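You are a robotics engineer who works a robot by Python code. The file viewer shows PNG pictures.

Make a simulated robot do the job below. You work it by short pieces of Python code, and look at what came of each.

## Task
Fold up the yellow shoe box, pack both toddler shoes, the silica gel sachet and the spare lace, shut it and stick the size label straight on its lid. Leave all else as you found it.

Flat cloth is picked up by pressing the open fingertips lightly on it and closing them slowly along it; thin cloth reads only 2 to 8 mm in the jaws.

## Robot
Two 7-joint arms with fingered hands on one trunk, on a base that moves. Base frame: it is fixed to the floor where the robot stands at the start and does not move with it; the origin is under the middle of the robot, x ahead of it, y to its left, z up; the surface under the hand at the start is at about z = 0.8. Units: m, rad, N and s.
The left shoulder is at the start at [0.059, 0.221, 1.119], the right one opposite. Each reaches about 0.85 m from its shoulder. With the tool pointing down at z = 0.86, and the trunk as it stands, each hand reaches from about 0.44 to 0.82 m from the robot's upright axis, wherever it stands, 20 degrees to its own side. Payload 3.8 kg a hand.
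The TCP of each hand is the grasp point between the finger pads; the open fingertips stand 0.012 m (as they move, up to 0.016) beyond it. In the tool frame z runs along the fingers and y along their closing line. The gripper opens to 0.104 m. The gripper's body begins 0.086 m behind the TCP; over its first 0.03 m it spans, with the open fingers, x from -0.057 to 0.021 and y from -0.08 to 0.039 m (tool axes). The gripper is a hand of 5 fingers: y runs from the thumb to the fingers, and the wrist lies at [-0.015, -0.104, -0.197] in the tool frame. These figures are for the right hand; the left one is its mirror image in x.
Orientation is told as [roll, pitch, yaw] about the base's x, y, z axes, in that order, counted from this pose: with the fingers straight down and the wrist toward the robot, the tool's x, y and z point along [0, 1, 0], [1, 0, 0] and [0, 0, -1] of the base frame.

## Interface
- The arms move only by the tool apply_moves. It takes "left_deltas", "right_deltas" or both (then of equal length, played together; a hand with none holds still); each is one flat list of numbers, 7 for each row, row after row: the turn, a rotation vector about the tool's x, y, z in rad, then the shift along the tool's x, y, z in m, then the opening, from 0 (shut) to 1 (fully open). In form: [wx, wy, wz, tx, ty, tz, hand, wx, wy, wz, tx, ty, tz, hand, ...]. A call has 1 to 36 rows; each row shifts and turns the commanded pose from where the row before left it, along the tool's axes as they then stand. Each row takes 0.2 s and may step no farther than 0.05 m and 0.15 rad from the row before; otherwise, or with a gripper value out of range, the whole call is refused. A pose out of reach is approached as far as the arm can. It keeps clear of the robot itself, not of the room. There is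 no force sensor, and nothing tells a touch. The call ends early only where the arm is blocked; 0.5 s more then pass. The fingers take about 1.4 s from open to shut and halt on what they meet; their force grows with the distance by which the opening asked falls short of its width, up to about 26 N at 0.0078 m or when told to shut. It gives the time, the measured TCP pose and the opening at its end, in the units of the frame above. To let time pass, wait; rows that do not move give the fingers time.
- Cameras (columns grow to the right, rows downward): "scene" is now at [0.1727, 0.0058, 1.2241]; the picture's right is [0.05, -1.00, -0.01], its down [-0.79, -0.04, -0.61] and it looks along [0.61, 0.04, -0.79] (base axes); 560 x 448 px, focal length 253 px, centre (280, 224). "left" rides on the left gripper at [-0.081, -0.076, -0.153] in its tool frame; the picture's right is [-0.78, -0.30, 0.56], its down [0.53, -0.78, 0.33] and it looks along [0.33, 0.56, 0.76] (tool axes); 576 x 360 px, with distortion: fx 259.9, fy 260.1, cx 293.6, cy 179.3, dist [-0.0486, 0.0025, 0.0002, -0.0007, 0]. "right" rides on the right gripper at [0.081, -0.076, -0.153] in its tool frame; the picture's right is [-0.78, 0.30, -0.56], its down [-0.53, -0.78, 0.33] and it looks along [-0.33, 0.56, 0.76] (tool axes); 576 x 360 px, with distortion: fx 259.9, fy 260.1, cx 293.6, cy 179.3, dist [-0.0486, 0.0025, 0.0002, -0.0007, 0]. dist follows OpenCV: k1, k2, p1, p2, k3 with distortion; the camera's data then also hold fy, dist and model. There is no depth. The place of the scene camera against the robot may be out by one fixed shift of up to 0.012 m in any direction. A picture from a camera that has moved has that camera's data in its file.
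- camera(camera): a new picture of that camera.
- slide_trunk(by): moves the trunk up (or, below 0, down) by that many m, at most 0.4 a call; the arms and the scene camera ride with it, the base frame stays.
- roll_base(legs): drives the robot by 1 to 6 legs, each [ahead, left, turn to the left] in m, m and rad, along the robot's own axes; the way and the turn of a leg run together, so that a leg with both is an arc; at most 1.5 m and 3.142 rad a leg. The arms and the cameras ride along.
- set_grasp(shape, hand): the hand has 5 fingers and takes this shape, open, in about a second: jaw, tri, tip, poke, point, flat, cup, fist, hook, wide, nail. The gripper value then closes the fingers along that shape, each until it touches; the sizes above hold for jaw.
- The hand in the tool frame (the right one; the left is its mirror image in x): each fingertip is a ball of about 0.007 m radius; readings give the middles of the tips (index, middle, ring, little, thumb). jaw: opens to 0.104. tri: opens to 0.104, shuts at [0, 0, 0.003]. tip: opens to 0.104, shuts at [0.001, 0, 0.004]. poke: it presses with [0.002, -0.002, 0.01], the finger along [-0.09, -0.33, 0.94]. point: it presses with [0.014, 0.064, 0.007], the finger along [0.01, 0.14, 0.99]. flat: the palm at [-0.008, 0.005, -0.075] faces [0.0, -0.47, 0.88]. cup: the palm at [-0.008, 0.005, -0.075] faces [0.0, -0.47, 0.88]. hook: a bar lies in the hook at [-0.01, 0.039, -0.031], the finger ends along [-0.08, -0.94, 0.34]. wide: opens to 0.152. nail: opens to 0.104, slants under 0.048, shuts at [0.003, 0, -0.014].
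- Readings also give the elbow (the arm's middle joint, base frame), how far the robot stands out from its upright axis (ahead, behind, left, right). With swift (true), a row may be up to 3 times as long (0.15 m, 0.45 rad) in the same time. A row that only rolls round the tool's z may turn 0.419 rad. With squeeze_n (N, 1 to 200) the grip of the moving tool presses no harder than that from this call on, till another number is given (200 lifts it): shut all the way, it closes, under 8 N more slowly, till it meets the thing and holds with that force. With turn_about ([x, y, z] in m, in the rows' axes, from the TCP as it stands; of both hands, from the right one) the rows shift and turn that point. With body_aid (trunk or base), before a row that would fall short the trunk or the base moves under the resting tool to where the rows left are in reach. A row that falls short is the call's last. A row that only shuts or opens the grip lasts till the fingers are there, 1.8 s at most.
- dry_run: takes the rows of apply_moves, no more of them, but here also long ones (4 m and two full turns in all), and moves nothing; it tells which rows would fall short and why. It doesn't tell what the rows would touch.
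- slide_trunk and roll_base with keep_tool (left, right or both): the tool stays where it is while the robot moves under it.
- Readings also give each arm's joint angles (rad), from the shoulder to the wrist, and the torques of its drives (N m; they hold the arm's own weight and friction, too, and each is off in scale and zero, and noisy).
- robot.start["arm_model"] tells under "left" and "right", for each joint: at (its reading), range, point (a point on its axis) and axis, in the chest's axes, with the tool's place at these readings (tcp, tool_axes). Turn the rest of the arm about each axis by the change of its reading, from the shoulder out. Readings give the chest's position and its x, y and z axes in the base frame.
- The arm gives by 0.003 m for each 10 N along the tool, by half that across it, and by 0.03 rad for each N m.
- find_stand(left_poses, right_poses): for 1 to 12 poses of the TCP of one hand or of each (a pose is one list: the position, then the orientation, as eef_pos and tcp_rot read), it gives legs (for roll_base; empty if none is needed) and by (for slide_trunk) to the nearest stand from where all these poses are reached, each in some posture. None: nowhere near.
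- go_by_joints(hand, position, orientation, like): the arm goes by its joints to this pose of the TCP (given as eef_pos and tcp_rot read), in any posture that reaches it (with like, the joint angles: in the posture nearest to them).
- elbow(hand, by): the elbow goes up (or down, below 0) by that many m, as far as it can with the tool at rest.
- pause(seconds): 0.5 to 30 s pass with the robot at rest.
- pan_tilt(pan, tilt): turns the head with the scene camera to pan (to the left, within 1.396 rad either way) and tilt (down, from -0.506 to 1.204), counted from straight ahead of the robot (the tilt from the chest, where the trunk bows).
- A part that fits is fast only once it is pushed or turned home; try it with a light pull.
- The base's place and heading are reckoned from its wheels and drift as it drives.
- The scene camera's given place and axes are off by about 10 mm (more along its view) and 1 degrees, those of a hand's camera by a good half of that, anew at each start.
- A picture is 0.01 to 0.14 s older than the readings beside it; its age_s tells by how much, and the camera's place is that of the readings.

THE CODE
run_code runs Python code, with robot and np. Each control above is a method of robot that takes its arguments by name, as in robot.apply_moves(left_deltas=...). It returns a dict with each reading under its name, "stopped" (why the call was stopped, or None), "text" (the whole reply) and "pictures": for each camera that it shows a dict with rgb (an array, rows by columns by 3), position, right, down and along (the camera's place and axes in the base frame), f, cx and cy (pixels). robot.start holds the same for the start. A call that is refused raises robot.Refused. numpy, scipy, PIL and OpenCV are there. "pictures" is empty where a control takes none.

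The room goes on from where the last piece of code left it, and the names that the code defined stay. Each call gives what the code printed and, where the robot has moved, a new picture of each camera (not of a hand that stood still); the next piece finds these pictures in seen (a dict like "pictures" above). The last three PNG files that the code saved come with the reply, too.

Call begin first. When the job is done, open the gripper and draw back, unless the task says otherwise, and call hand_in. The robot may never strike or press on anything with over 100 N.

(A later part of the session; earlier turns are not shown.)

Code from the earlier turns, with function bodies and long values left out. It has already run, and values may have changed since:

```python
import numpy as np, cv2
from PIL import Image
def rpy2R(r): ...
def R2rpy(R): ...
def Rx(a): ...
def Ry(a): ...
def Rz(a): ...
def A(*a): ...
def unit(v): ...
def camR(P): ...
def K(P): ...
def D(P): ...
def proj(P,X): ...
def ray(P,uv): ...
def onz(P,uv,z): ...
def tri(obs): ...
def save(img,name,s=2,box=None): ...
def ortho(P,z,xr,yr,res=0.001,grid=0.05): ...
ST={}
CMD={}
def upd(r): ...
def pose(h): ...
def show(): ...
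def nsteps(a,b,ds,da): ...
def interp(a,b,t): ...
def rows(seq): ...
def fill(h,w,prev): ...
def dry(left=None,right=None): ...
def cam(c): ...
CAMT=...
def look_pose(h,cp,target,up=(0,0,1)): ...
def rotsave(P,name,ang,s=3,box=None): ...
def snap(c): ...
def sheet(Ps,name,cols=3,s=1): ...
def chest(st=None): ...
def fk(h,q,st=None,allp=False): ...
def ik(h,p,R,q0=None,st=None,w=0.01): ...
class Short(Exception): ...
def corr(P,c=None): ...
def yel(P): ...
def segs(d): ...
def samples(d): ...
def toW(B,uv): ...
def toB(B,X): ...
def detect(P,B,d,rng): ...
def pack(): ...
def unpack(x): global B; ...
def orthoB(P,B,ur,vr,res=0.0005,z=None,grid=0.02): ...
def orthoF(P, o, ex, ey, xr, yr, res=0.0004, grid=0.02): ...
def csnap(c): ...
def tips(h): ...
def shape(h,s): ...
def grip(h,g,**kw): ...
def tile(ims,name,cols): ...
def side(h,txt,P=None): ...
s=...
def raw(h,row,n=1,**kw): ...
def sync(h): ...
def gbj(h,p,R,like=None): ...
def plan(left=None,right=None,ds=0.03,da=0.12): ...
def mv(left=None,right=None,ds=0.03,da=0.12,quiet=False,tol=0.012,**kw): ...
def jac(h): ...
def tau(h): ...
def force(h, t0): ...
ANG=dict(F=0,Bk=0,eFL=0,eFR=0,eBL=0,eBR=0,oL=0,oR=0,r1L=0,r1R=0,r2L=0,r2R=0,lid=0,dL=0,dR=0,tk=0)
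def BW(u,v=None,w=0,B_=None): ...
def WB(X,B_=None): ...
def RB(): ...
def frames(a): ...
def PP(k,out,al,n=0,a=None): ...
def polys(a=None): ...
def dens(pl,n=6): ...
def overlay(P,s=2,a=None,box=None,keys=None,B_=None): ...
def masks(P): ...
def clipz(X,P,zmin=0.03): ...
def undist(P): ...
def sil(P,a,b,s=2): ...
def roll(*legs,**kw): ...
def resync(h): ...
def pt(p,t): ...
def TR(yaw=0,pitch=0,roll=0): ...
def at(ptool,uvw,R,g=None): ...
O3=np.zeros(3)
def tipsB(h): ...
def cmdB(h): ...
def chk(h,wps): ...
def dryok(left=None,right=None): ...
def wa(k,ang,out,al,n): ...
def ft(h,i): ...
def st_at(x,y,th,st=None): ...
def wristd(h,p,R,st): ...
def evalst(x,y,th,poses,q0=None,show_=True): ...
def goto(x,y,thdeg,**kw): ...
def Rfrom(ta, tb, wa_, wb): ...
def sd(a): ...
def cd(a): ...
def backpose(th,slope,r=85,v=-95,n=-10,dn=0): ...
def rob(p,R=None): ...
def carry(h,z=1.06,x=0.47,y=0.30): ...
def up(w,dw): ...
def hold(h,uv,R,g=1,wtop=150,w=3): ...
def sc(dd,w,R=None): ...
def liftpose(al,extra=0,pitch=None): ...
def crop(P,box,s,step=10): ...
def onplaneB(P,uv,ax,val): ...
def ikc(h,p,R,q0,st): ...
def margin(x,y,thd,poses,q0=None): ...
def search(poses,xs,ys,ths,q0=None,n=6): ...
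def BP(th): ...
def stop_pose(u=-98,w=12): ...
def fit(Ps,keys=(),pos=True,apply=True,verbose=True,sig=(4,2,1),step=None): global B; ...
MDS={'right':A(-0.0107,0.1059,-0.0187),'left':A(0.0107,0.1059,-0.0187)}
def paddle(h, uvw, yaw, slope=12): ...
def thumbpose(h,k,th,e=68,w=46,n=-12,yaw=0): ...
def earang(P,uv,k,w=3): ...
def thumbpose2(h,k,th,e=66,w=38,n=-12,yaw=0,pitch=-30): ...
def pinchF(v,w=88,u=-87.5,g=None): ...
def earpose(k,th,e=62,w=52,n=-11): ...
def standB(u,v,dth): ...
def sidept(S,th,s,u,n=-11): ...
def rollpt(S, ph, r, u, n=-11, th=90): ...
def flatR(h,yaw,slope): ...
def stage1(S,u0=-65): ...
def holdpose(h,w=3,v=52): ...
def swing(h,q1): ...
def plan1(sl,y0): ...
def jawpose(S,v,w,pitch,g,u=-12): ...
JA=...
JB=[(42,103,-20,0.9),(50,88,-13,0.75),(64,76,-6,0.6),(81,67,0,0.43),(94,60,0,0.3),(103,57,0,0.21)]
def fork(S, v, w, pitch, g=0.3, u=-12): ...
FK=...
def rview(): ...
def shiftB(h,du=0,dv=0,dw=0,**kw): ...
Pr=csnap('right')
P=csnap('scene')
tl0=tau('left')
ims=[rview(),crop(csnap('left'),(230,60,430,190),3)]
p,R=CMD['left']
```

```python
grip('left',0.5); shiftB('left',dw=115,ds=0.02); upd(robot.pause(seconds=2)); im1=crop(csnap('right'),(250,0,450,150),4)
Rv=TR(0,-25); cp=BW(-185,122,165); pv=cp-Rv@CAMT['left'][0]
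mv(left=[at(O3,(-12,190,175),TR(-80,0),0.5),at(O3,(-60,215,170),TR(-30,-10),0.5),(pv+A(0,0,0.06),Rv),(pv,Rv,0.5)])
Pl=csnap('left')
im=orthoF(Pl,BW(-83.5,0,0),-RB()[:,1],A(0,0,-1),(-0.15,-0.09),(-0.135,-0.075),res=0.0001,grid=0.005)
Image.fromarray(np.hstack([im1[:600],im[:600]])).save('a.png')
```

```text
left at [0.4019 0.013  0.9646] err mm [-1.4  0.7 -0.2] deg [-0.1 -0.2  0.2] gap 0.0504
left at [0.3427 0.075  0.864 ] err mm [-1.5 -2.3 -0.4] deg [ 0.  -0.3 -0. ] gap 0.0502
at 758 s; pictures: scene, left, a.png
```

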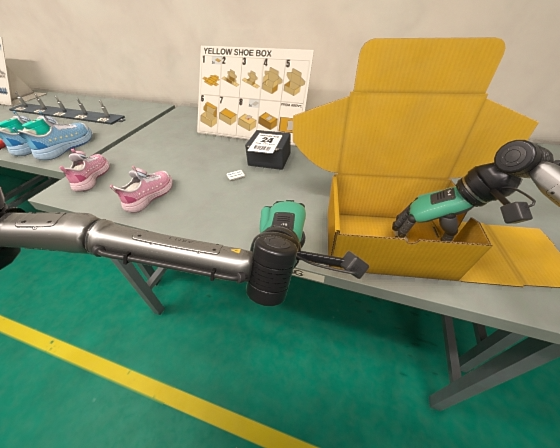

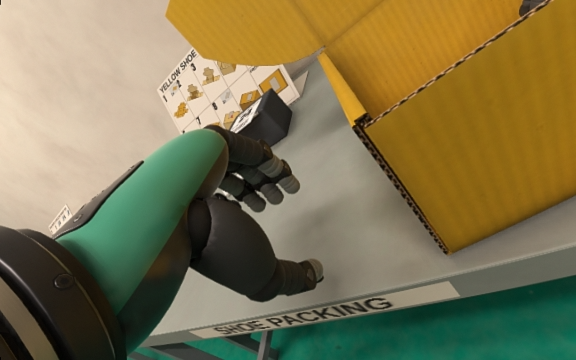

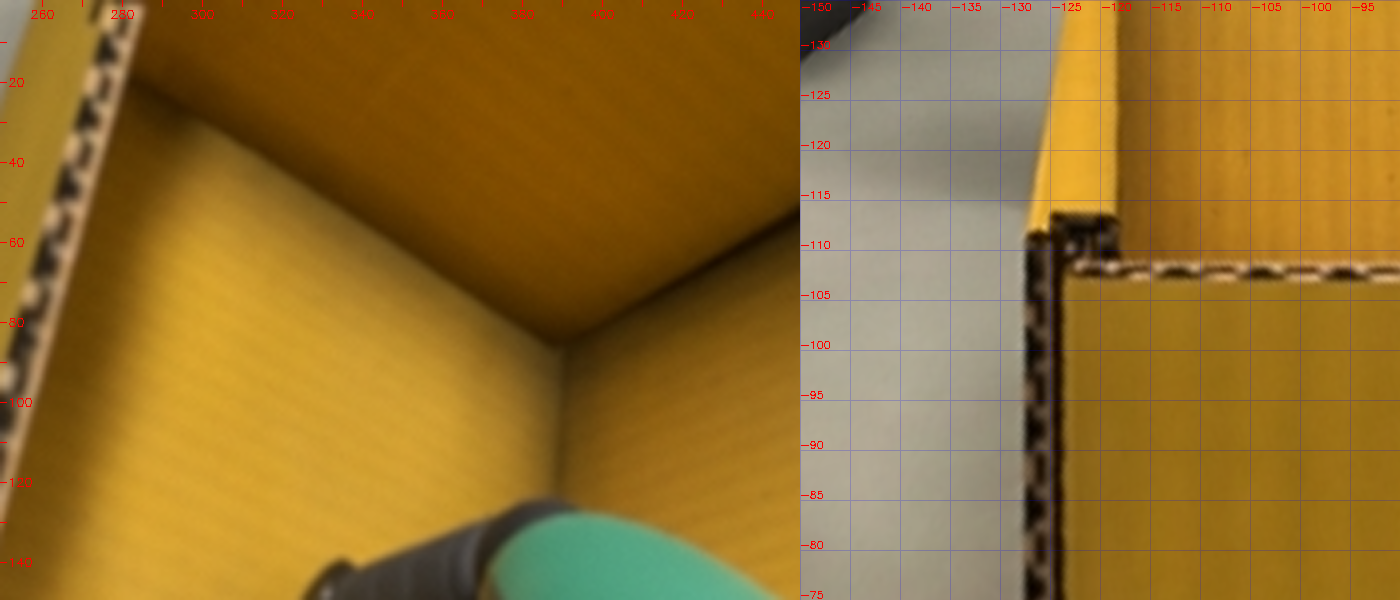

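```python
mv(right=[holdpose('right',30,72),holdpose('right',30,55),up(holdpose('right',0,55),200)],ds=0.025,quiet=True)
mv(left=[(pv+A(0,0,0.12),Rv),at(O3,(-80,100,210),TR(-10))],right=[at(O3,(-40,-260,210),TR(45))])
shape('left','tri'); shape('right','flat')
goto(*standB(-579,-162,0),keep_tool='both'); resync('left'); resync('right'); pt(0.1,0.6)
P=csnap('scene'); Pl=csnap('left'); Pr=csnap('right'); ANG['F']=89; fit([P,Pl,Pr],['Bk'])
MR=MDS['right']
def plan1R(sl=25,y0=34):
    Re=flatR('right',y0,sl)
    ent=[at(MR,(-120,-335,70),flatR('right',y0+8,sl+5)),at(MR,(-112,-335,8),Re),at(MR,(-58,-335,8),Re)]
    W=[]
    for th,u,yaw,s_ in((10,-55,y0+10,sl),(20,-42,y0+25,sl),(35,-20,72,24),(50,-5,80,26),(65,0,84,25),(78,0,85,25),(90,0,85,25)):
        W.append(at(MR,sidept('R',th,208,u),flatR('right',yaw,s_),1))
    return ent,W
ent,W=plan1R(); V=stage1('R')[1]
Lw=[pinchF(-35,170,-88,0.5),pinchF(-35,88,-88)]
dryok(left=Lw); dryok(right=ent+W+V); show()
```

```text
left at [ 0.3461 -0.0318  1.0155] err mm [ 1.5 -1.1  0.7] deg [-0.1 -0.   0.1] gap 0.0502
right at [ 0.4806 -0.3683  1.0146] err mm [ 1.4 -1.3 -0.2] deg [ 0.1 -0.   0.1] gap 0.0525
base [-0.0681, -0.4167, 0.258] None
left gbj at [ 0.3476 -0.0371  1.0153] q [ 1.63  1.33 -1.17  2.11  1.34 -1.3   0.62] None
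right gbj at [ 0.4797 -0.3733  1.0152] q [ 1.34  0.7  -0.8   1.82  1.27 -1.48  0.13] None
fit 20743 -> 20030 B [ 0.4502 -0.1066] 14.97 {'F': 89.0, 'Bk': 88.2, 'eFL': 86.0, 'eFR': 87.0, 'eBL': 88.0, 'eBR': 87.0, 'oL': 90.0, 'r1L': 90.0, 'r2L': 90.0, 'lid': -3.6}
dry: every row is in reach
dry: every row is in reach
left [ 0.3477 -0.037   1.0152] [-0.1  0.1  4.6] gap 0.0987 tri q [ 1.64  1.33 -1.17  2.11  1.34 -1.3   0.62] elb [-0.04  0.11  1.12]
right [ 0.4797 -0.3733  1.0152] [-0.2 -0.1 59.9] gap 0.096 flat q [ 1.34  0.7  -0.8   1.82  1.27 -1.48  0.13] elb [ 0.3  -0.73  1.05]
t 777.0 stopped None base [-0.0681, -0.4166, 0.258] trunk [-0.199, 0.258]
at 777 s; pictures: scene, right, left
```

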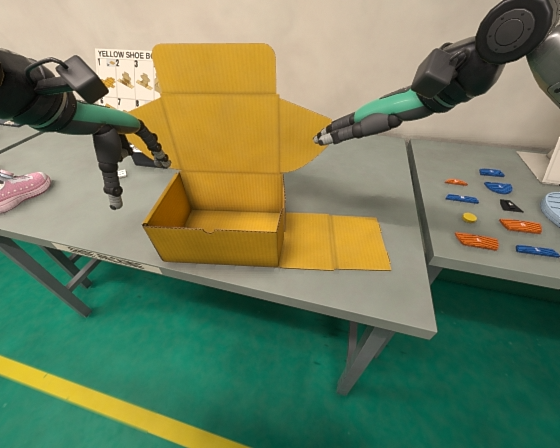

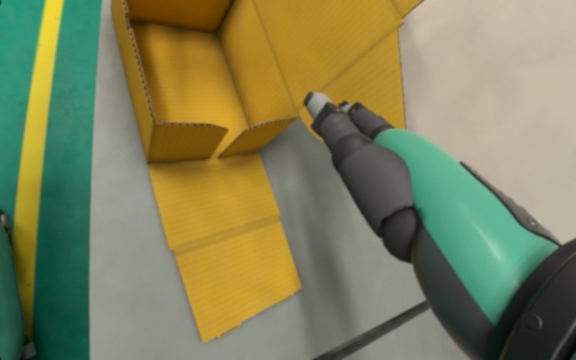

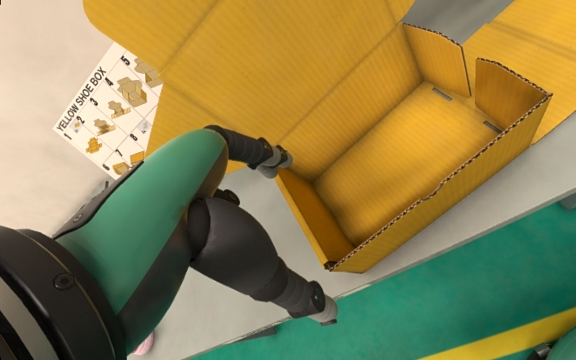

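```python
mv(right=ent[:1]); mv(right=[at(MR,(-115,-335,12),flatR('right',34,25))],ds=0.02)
mv(left=Lw,ds=0.025); grip('left',0,squeeze_n=15)
def tiltpose(al,v=-35):
    u=86-174*cd(al)+88*sd(al); w=174*sd(al)+88*cd(al)
    return at(O3,(u,v,w),TR(0,al))
mv(left=[tiltpose(a) for a in(4,9,14)],ds=0.008,da=0.04)
Pr=csnap('right'); P=csnap('scene')
print(tipsB('right'))
tile([crop(P,(240,170,440,320),3),crop(Pr,(200,30,400,180),3)],'a.png',2)
```

```text
right at [ 0.3599 -0.5393  0.8356] err mm [ 2.8  0.2 -0.6] deg [ 0. -0.  0.] gap 0.096
right at [ 0.3542 -0.5256  0.7685] err mm [ 0.1  0.2 -1.1] deg [-0.3  0.1 -0.2] gap 0.096
left at [ 0.3749 -0.164   0.893 ] err mm [ 0.6 -0.9  0.2] deg [-0.2  0.2 -0. ] gap 0.052
left at [ 0.3991 -0.1569  0.9318] err mm [-0.7 -0.6 -0.5] deg [-0.2 -0.1  0.1] gap 0.0
[[-135.5 -322.5   12.2]
 [-114.  -335.7   10.8]
 [-111.3 -358.     8.6]
 [-118.3 -391.9   18.9]
 [-187.8 -323.    24.3]]
at 788 s; pictures: scene, right, left, a.png
```

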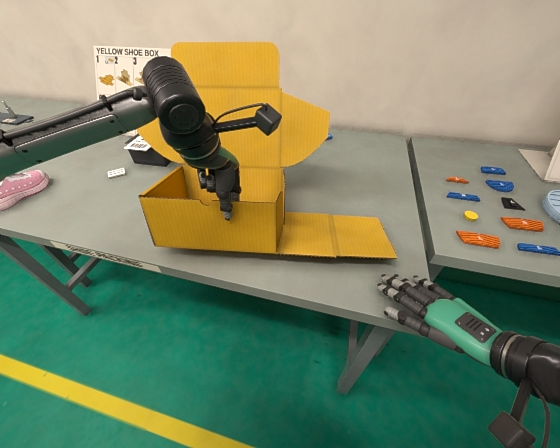

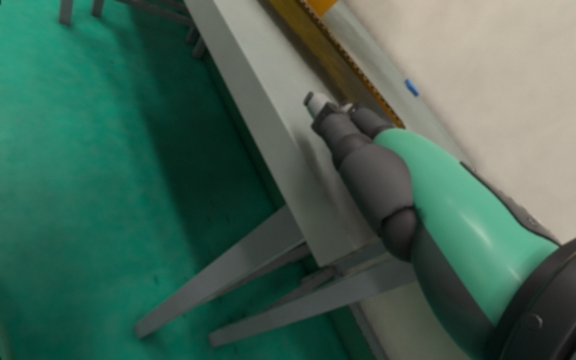

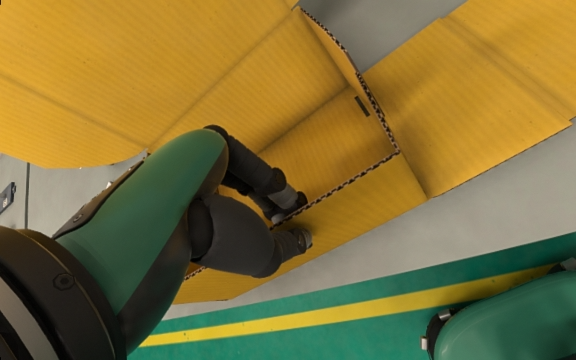

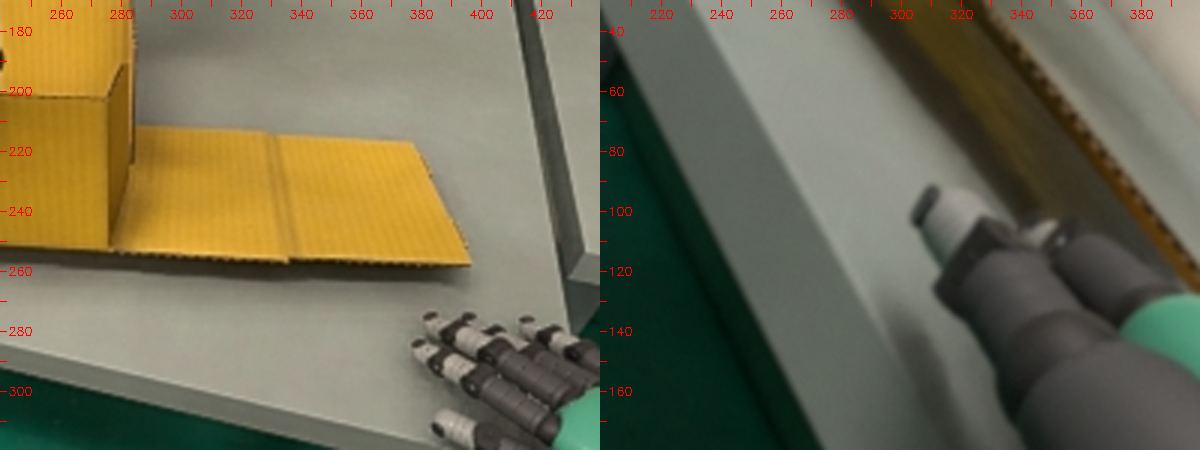

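```python
print(np.round(tri([(P,(395.5,118/1+0)),(P,(395.5,118))])[0],3) if False else '')
mv(right=[at(MR,(-48,-330,11),flatR('right',34,23))],ds=0.01); print(tipsB('right'))
mv(left=[tiltpose(a) for a in(9,4,0.5)],ds=0.008,da=0.04)
grip('left',0.5); mv(left=[pinchF(-35,185,-88)],quiet=True)
shape('left','jaw')
mv(left=[up(holdpose('left',0,72),190),holdpose('left',25,72)],ds=0.025); t0=tau('left'); mv(left=[holdpose('left',-2,72)],ds=0.005); print(tipsB('left'),np.round(force('left',t0),1))
P=csnap('scene'); ANG['oR']=7; fit([P],['oR']); save(overlay(P,3,box=(110,130,450,320)),'a.png',1)
```

```text
right at [ 0.4179 -0.5025  0.7651] err mm [-0.8 -0.1 -0.2] deg [-0.  0. -0.] gap 0.096
[[ -70.2 -317.5   12.4]
 [ -49.1 -329.1   12. ]
 [ -45.8 -352.9    8.8]
 [ -53.1 -387.    18.1]
 [-122.9 -318.4   22.8]]
left at [ 0.3752 -0.1636  0.8944] err mm [ 0.2 -0.7  0.1] deg [-0.2 -0.1 -0.2] gap 0.0
left at [ 0.4214 -0.0389  0.8415] err mm [-0.3  3.   2. ] deg [-0.1  0.1 -0.2] gap 0.0521
left at [ 0.4213 -0.0425  0.8195] err mm [-0.4 -0.6  7. ] deg [-0.7 -0.3  0.1] gap 0.0511
[[ -9.3  39.4   5.4]
 [  7.   41.9   6.2]
 [ 23.3  44.2   9.5]
 [ 39.4  44.4  20.8]
 [-20.  101.7  17.6]] [  0.5   0.  -12. ]
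fit 8342 -> 6995 B [ 0.4479 -0.1023] 16.66 {'F': 89.0, 'Bk': 88.2, 'eFL': 86.0, 'eFR': 87.0, 'eBL': 88.0, 'eBR': 87.0, 'oL': 90.0, 'oR': 10.2, 'r1L': 90.0, 'r2L': 90.0, 'lid': -3.6}
at 801 s; pictures: scene, right, left, a.png
```

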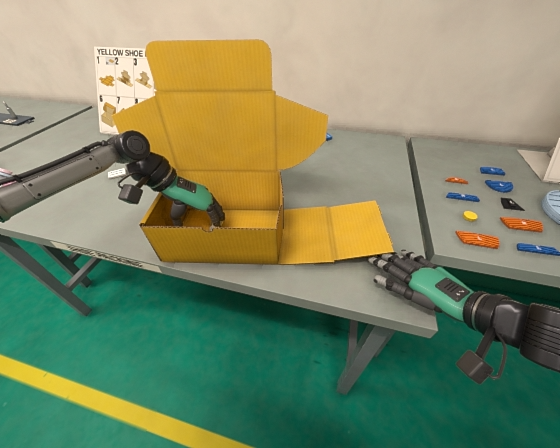

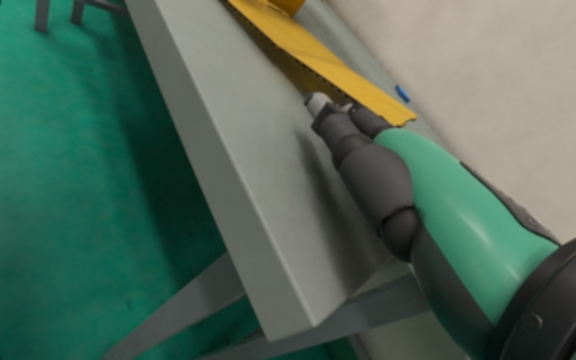

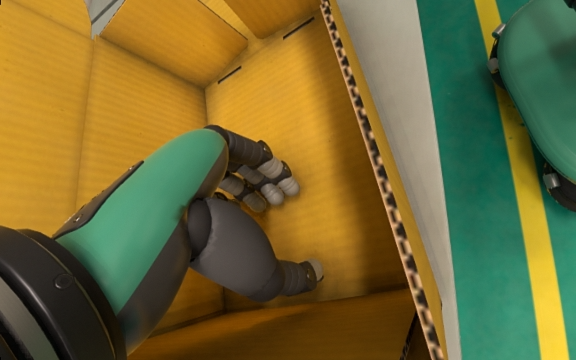

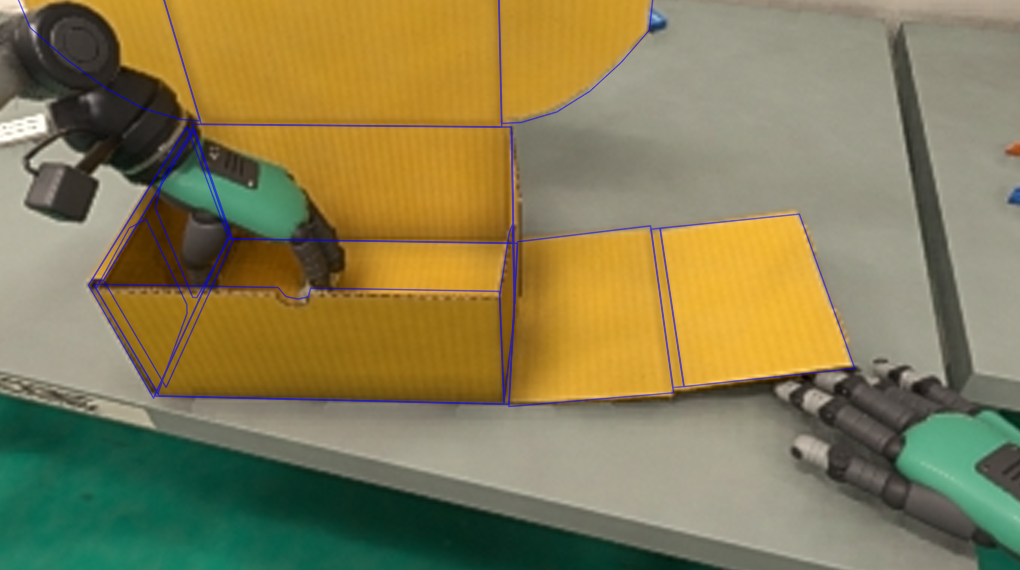

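```python
s=open('/workdir/lib5.py').read(); print(s[s.index("def frames"):])
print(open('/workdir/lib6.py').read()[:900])
Ps=csnap('scene'); Pl=csnap('left'); Pr=csnap('right')
save(overlay(Ps,2),'a.png',1); tile([Pl['rgb'],Pr['rgb']],'b.png',2)
show()
```

```text
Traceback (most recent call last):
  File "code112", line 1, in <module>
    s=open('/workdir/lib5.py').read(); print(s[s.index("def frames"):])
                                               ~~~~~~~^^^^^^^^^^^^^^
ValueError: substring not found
at 801 s; pictures: none, as the robot has not moved
```

```python
s=open('/workdir/lib6.py').read(); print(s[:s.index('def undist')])
Ps=csnap('scene'); Pl=csnap('left'); Pr=csnap('right')
save(overlay(Ps,2),'a.png',1); tile([Pl['rgb'],Pr['rgb']],'b.png',2)
show()
```

```text
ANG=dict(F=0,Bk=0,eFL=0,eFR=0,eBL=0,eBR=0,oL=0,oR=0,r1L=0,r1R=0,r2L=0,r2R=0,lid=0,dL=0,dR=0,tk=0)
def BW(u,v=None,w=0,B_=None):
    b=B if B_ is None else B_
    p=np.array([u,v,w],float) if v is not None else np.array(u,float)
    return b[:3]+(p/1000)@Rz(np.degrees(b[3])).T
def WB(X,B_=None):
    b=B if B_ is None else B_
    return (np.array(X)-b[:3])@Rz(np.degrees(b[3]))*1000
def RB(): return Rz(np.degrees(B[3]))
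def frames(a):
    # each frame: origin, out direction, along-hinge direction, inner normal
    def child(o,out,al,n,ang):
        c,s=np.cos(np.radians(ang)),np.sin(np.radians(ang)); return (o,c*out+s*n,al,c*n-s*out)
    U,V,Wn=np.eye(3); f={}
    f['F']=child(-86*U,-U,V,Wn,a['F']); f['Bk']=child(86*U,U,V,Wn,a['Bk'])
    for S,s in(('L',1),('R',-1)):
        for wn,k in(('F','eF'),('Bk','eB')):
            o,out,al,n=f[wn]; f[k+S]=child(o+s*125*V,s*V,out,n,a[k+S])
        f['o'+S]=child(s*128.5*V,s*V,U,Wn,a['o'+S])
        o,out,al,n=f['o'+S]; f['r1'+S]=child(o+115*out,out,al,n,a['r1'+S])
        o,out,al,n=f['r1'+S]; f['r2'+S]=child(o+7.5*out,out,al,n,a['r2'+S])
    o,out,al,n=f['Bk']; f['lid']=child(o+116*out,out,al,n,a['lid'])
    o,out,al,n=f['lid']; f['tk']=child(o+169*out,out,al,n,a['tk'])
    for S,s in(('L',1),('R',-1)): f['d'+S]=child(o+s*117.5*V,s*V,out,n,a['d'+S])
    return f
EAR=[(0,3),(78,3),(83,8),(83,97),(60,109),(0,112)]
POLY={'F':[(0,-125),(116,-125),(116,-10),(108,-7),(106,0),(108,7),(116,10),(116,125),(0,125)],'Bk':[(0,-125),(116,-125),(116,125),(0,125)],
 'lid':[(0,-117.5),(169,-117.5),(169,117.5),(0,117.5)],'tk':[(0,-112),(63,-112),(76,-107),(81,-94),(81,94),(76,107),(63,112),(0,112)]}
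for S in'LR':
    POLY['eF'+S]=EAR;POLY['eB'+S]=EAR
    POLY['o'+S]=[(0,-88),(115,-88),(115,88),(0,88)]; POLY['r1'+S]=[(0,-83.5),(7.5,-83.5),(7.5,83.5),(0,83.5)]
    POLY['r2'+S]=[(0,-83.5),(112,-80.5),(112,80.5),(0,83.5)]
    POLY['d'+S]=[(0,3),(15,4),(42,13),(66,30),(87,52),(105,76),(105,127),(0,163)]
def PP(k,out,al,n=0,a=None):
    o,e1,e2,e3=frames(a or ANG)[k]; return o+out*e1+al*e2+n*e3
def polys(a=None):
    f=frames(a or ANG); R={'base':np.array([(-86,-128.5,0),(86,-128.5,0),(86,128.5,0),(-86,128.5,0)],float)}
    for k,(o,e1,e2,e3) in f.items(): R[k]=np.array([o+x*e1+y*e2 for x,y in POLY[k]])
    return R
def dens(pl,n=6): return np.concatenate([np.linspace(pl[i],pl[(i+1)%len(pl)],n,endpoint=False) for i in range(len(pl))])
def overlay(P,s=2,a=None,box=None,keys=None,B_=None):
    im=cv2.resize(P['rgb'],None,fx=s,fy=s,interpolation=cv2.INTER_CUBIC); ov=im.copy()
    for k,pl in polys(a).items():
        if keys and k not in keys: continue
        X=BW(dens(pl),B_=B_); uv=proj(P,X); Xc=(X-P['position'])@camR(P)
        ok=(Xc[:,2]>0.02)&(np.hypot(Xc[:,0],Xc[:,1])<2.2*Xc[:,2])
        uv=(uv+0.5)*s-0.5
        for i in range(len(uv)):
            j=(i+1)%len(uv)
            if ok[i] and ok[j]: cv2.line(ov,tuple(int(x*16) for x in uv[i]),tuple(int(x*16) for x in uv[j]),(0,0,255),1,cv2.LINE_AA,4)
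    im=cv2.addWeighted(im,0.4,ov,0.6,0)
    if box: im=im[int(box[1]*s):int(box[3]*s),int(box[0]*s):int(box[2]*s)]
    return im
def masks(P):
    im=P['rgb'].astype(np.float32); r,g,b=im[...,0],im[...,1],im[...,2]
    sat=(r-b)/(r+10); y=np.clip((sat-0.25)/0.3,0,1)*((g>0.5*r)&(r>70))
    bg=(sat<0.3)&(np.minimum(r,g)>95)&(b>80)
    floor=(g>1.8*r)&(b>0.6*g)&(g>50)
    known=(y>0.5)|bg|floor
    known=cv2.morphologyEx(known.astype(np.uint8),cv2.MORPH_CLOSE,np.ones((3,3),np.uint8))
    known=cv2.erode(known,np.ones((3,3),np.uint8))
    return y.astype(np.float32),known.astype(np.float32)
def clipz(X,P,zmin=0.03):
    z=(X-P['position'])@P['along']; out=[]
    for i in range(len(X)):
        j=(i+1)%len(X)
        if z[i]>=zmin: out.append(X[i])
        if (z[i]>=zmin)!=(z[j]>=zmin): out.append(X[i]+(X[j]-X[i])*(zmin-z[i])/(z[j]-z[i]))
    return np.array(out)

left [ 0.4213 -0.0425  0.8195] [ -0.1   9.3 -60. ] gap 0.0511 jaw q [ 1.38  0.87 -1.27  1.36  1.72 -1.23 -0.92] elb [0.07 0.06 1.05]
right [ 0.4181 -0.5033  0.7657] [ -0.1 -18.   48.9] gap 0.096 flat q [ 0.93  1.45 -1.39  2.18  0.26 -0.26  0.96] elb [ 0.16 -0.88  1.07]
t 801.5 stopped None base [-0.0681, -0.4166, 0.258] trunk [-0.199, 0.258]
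at 801 s; pictures: a.png, b.png
```

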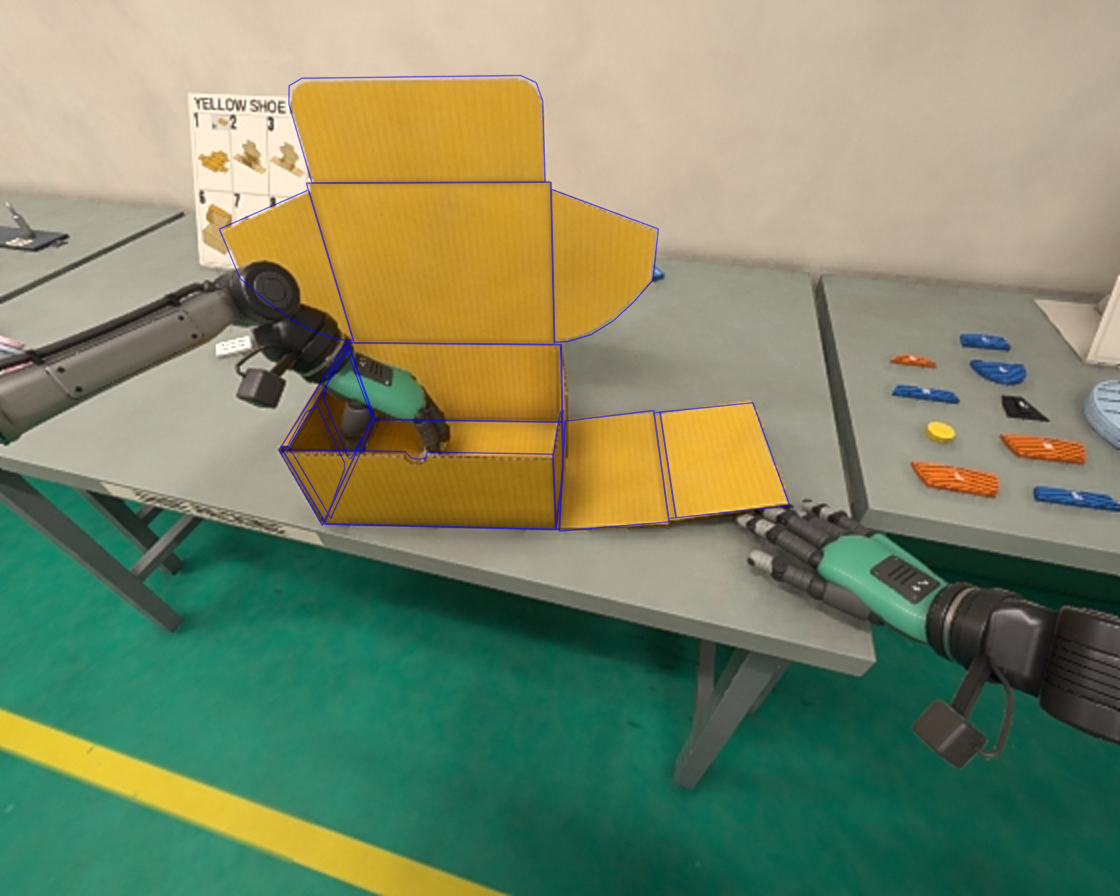

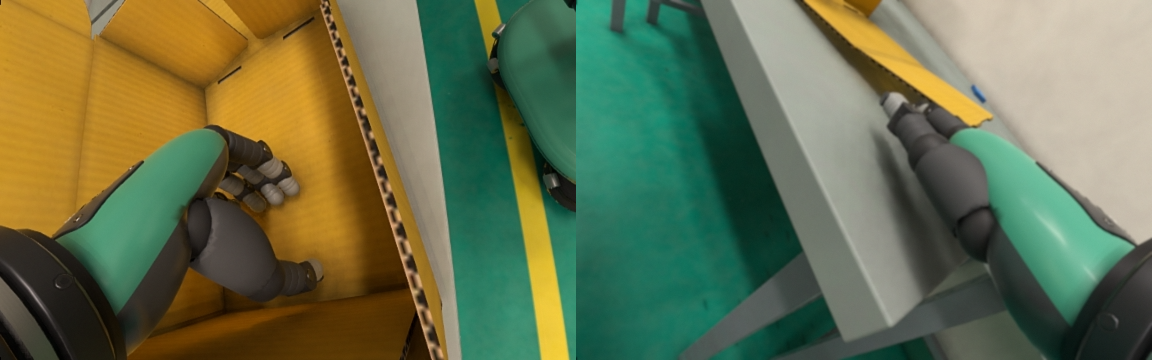

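```python
ent,W=plan1R(); V=stage1('R')[1]
print(tipsB('right'))
for w in W: print(np.round(WB(w[0]+w[1]@MR),1))
chk('right',W+V)
t0r=tau('right')
mv(right=W[:4],ds=0.012)
print(force('right',t0r))
Ps=csnap('scene'); fit([Ps],keys=['oR'],pos=True,apply=False)
save(overlay(Ps,2),'a.png',1)
```

```text
[[ -78.6 -320.8   13. ]
 [ -58.6 -334.9   11. ]
 [ -54.9 -357.7   10.2]
 [ -63.6 -390.8   18.8]
 [-131.3 -320.1   23.3]]
[ -55.  -335.3   25.3]
[ -42.  -327.7   60.8]
[ -20.  -305.2  110.3]
[  -5.  -270.6  152.3]
[   0.  -226.4  183.9]
[   0.  -182.5  201.2]
[   0.  -139.5  208. ]
right ik worst 0.0 q end [ 1.66  0.41 -1.45  1.28  1.89 -1.12 -0.73]
right at [ 0.5224 -0.4615  0.9117] err mm [ 1.  -0.4  0.1] deg [-0.  -0.3 -0.2] gap 0.0002
[7.98072431 9.39838667 5.16968551]
fit 10807 -> 7133 B [ 0.4468 -0.1039] 16.96 {'F': 89.0, 'Bk': 88.2, 'eFL': 86.0, 'eFR': 87.0, 'eBL': 88.0, 'eBR': 87.0, 'oL': 90.0, 'oR': 50.2, 'r1L': 90.0, 'r2L': 90.0, 'lid': -3.6}
at 807 s; pictures: scene, right, a.png
```

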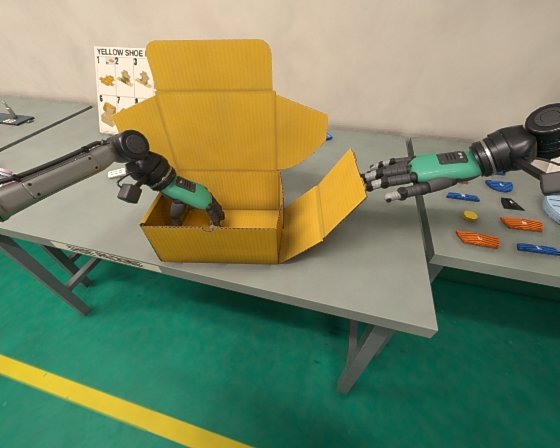

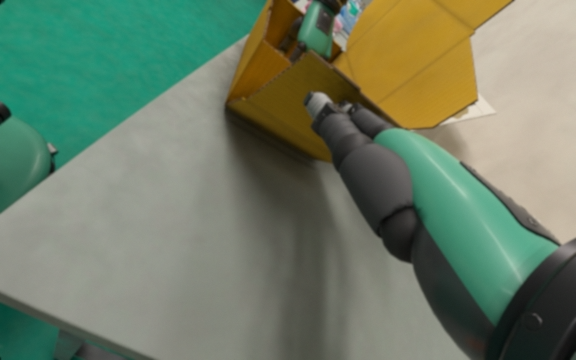

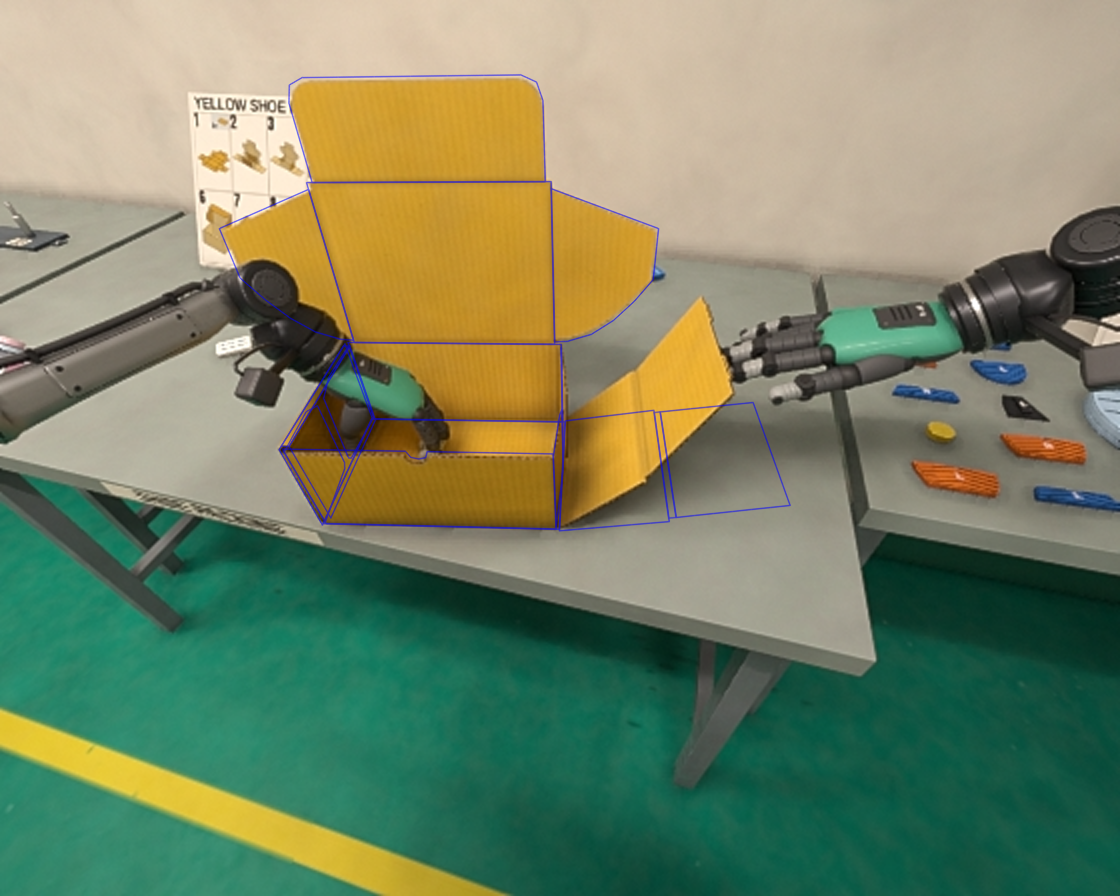

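```python
mv(right=W[4:],ds=0.012)
t0r=tau('right')
mv(right=V[:3],ds=0.01)
print(force('right',t0r))
Ps=csnap('scene'); Pl=csnap('left')
ANG['oR']=90; ANG['r1R']=40
fit([Ps],keys=['r1R'],pos=True,apply=False)
save(overlay(Ps,2),'a.png',1); save(Pl,'b.png',1.5)
```

```text
right at [ 0.4963 -0.3329  0.9668] err mm [-0.6 -0.1  1.2] deg [ 0.1  0.1 -0.1] gap 0.0002
right at [ 0.4793 -0.2773  0.9644] err mm [-0.9  1.1  1.4] deg [ 0.3 -0.1 -0.1] gap 0.0002
[ 0.49385811  0.69909365 -0.64259375]
fit 7759 -> 7724 B [ 0.4491 -0.1018] 16.68 {'F': 89.0, 'Bk': 88.2, 'eFL': 86.0, 'eFR': 87.0, 'eBL': 88.0, 'eBR': 87.0, 'oL': 90.0, 'oR': 90.0, 'r1L': 90.0, 'r1R': 40.0, 'r2L': 90.0, 'lid': -3.6}
at 812 s; pictures: scene, right, a.png, b.png
```

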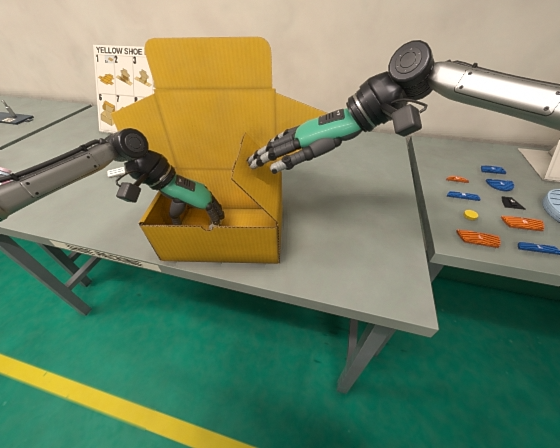

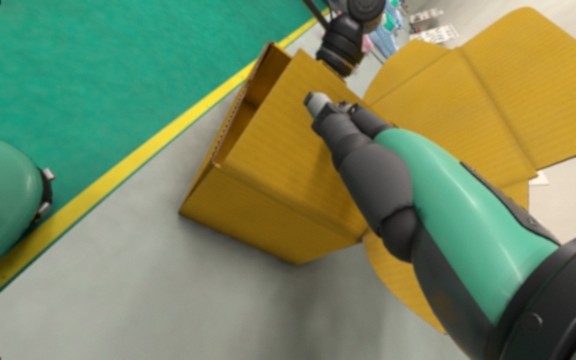

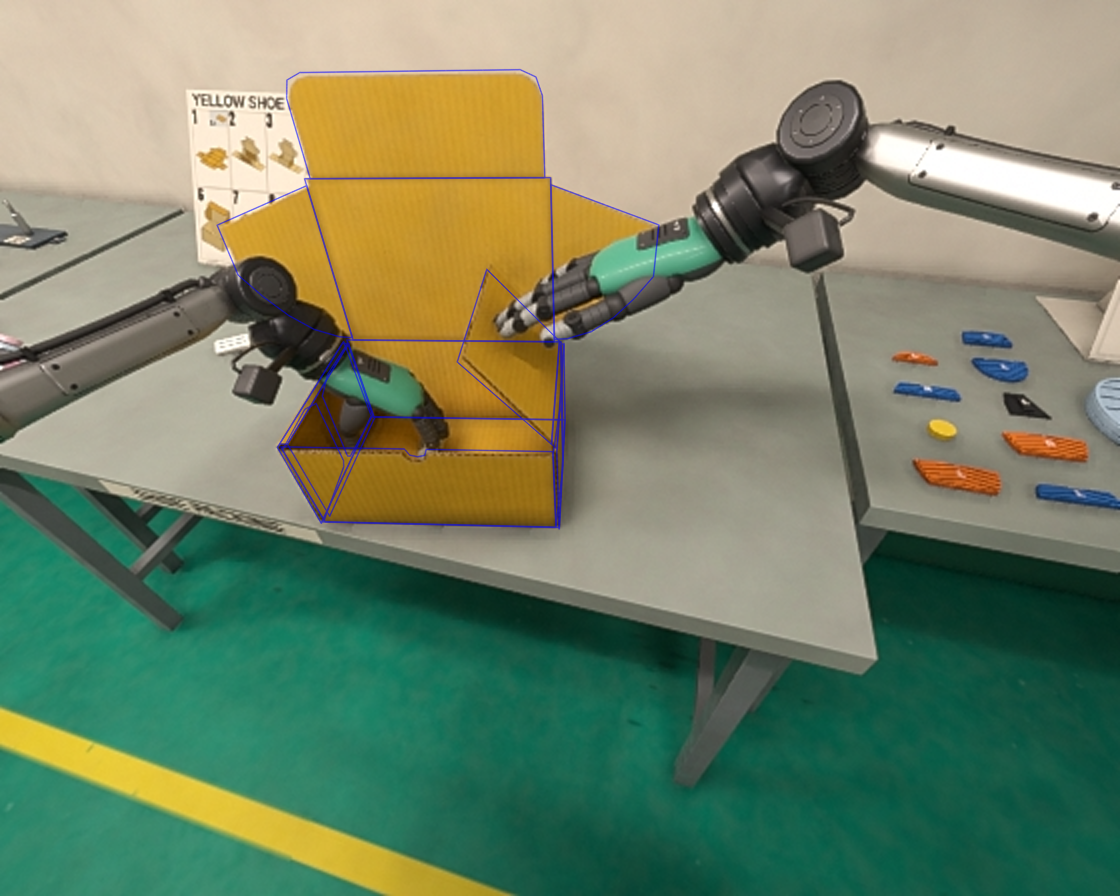

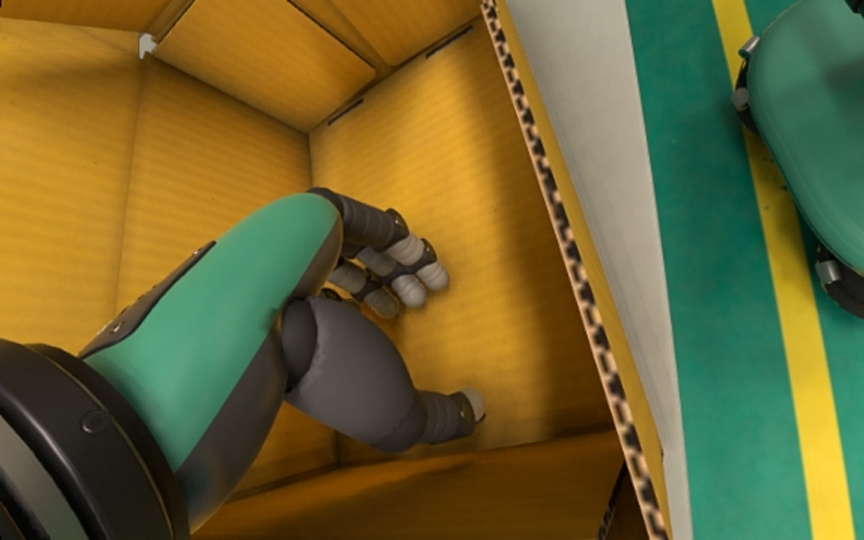

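```python
mv(right=V[3:]+[at(MR,rollpt('R',95,85,0),flatR('right',85,44),1)],ds=0.01)
print(force('right',t0r))
Ps=csnap('scene'); Pl=csnap('left')
ANG['r1R']=90; ANG['r2R']=5
save(overlay(Ps,2),'a.png',1); save(Pl,'b.png',1.5)
```

```text
right at [ 0.4692 -0.2422  0.9115] err mm [0.1 0.7 1.3] deg [ 0.3 -0.1 -0.1] gap 0.0002
[ 2.31813581  0.02301349 -0.88536855]
at 814 s; pictures: scene, right, a.png, b.png
```

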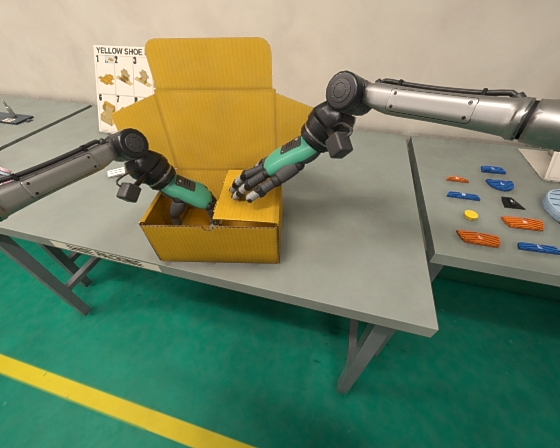

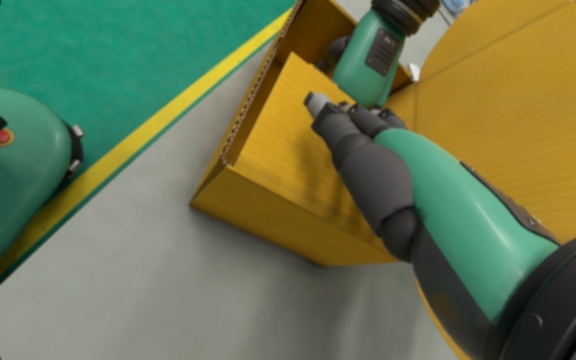

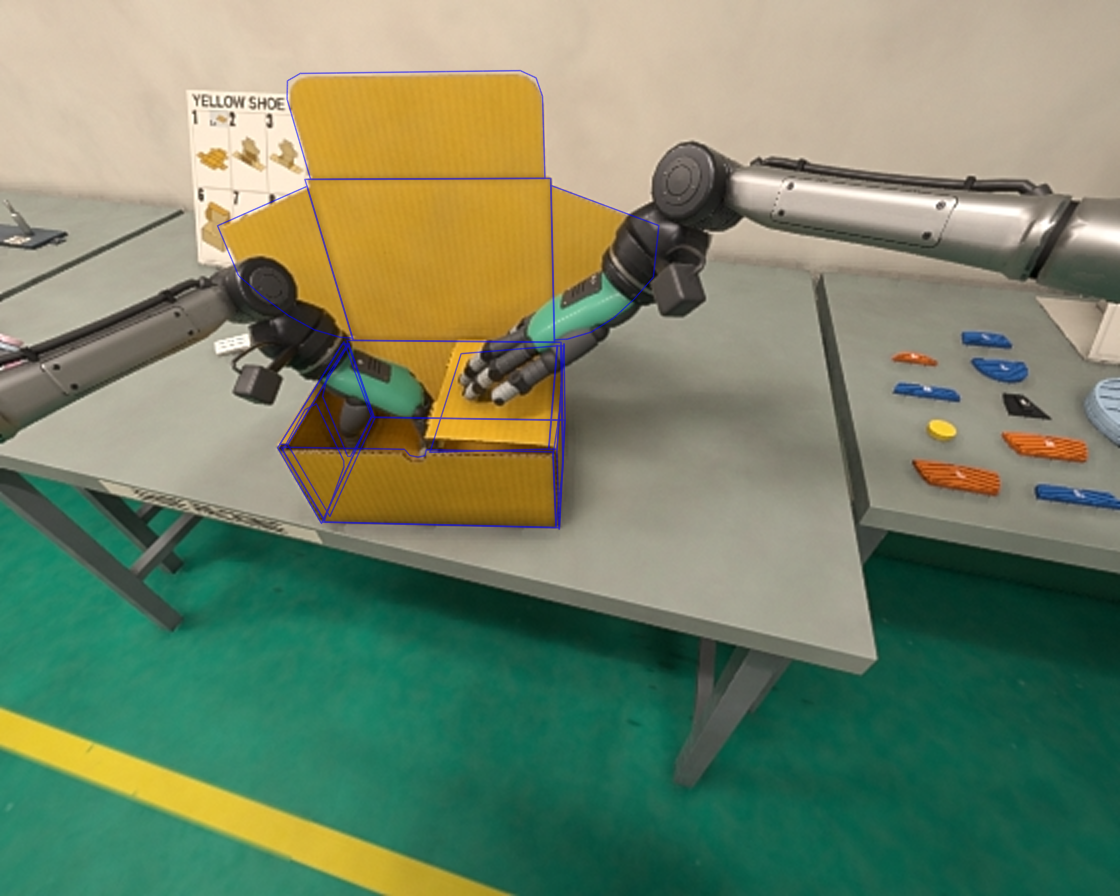

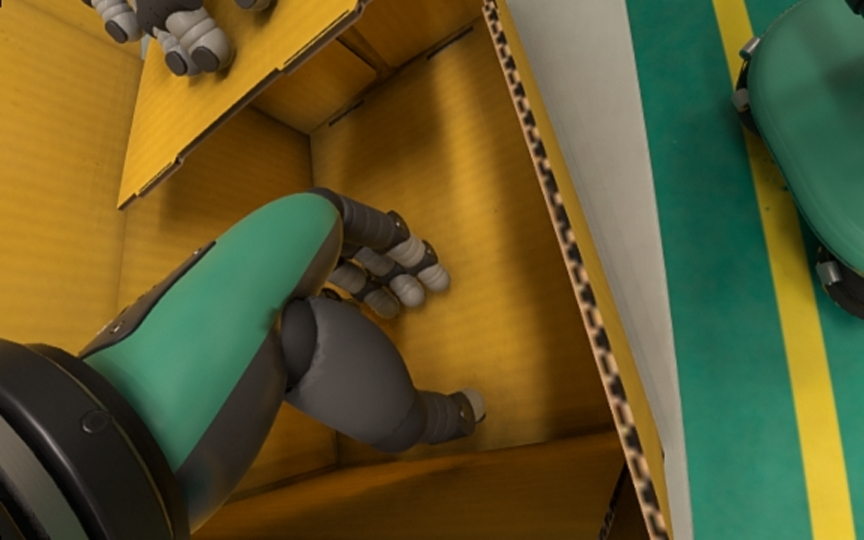

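```python
mv(right=[V[4],V[2],at(MR,(0,-140,235),flatR('right',85,28)),at(MR,(0,-190,262),flatR('right',85,28))],ds=0.02)
shape('right','jaw')
Ps=csnap('scene'); ANG['oR']=65; ANG['r1R']=46; ANG['r2R']=0
fit([Ps],keys=['oR','r1R'],pos=True,apply=True)
save(overlay(Ps,2),'a.png',1)
ja=[jawpose('R',*j) for j in JA]; jb=[jawpose('R',*j) for j in JB]; fkk=[fork('R',*j) for j in FK]
chk('right',ja+jb); chk('right',ja[:1]+fkk+[fork('R',138,12,0,0.09)]); print(tipsB('right'))
```

```text
right at [ 0.5154 -0.3834  1.0245] err mm [ 3.5  0.  -0.2] deg [-0.1 -0.2 -0.2] gap 0.0002
fit 7261 -> 6758 B [ 0.448  -0.1025] 17.05 {'F': 89.0, 'Bk': 88.2, 'eFL': 86.0, 'eFR': 87.0, 'eBL': 88.0, 'eBR': 87.0, 'oL': 90.0, 'oR': 61.7, 'r1L': 90.0, 'r1R': 43.9, 'r2L': 90.0, 'lid': -3.6}
right ik worst 0.0 q end [ 1.75  0.26 -1.76  1.09  2.2  -0.99 -0.99]
right ik worst 0.0 q end [ 1.67  0.25 -1.78  1.05  2.19 -0.94 -1.06]
[[ -18.5 -227.   232.4]
 [  -2.  -228.7  229.4]
 [  15.  -230.8  234. ]
 [  30.1 -238.7  253.5]
 [ -30.2 -338.   203.7]]
at 817 s; pictures: scene, right, a.png
```

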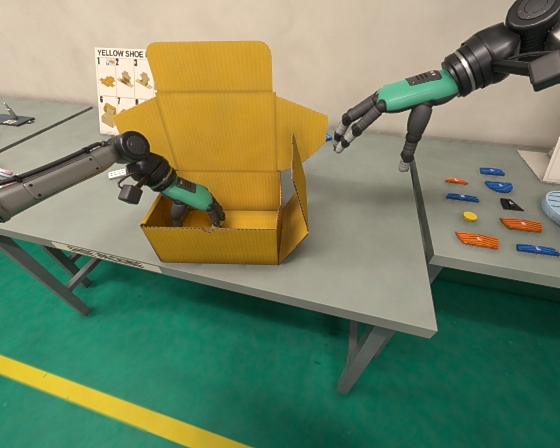

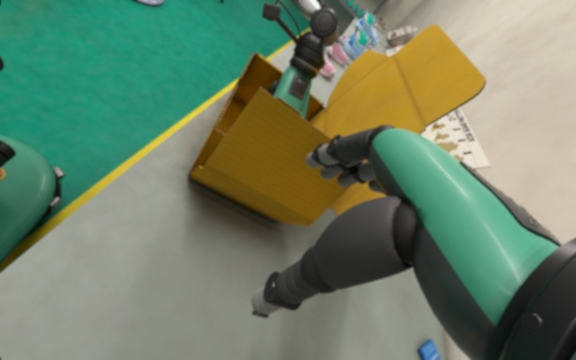

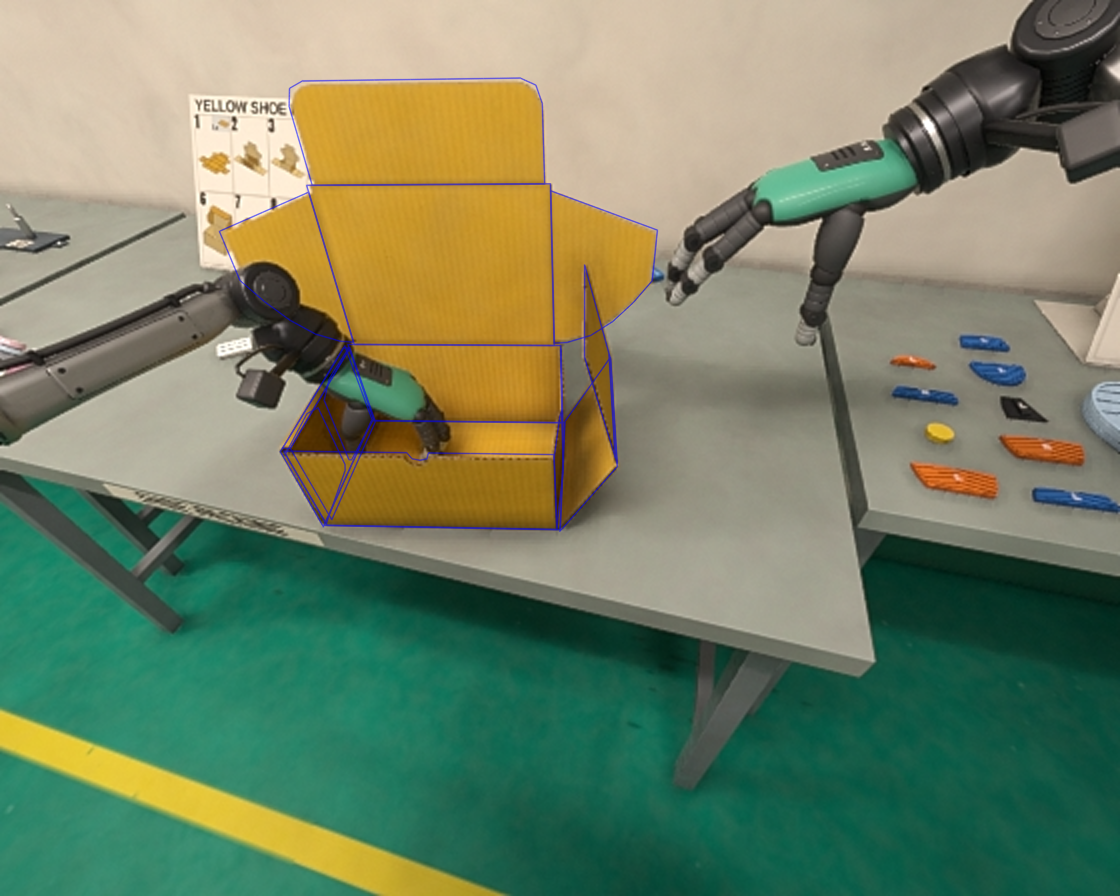

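```python
mv(right=ja[:1],ds=0.02); t0r=tau('right')
mv(right=ja[1:],ds=0.01)
print(force('right',t0r), tipsB('right'))
Ps=csnap('scene'); Pl=csnap('left'); ANG['oR']=90; ANG['r1R']=90; ANG['r2R']=5
save(overlay(Ps,3,box=(120,100,400,290)),'a.png',1); save(Pl,'b.png',1.5)
```

```text
right at [ 0.5066 -0.3325  1.004 ] err mm [ 0.9 -1.2 -0.2] deg [ 0.3 -0.2  0.1] gap 0.0966
right at [ 0.4651 -0.1941  0.9059] err mm [1.3 0.6 2.4] deg [ 0.5 -0.1  0.2] gap 0.0966
[-0.18072282  2.69408296 -1.09742792] [[ -16.6  -39.5  125.5]
 [   0.2  -37.5  123.5]
 [  15.9  -39.2  128. ]
 [  31.6  -49.5  143.8]
 [ -10.6 -145.4   72.6]]
at 827 s; pictures: scene, right, a.png, b.png
```

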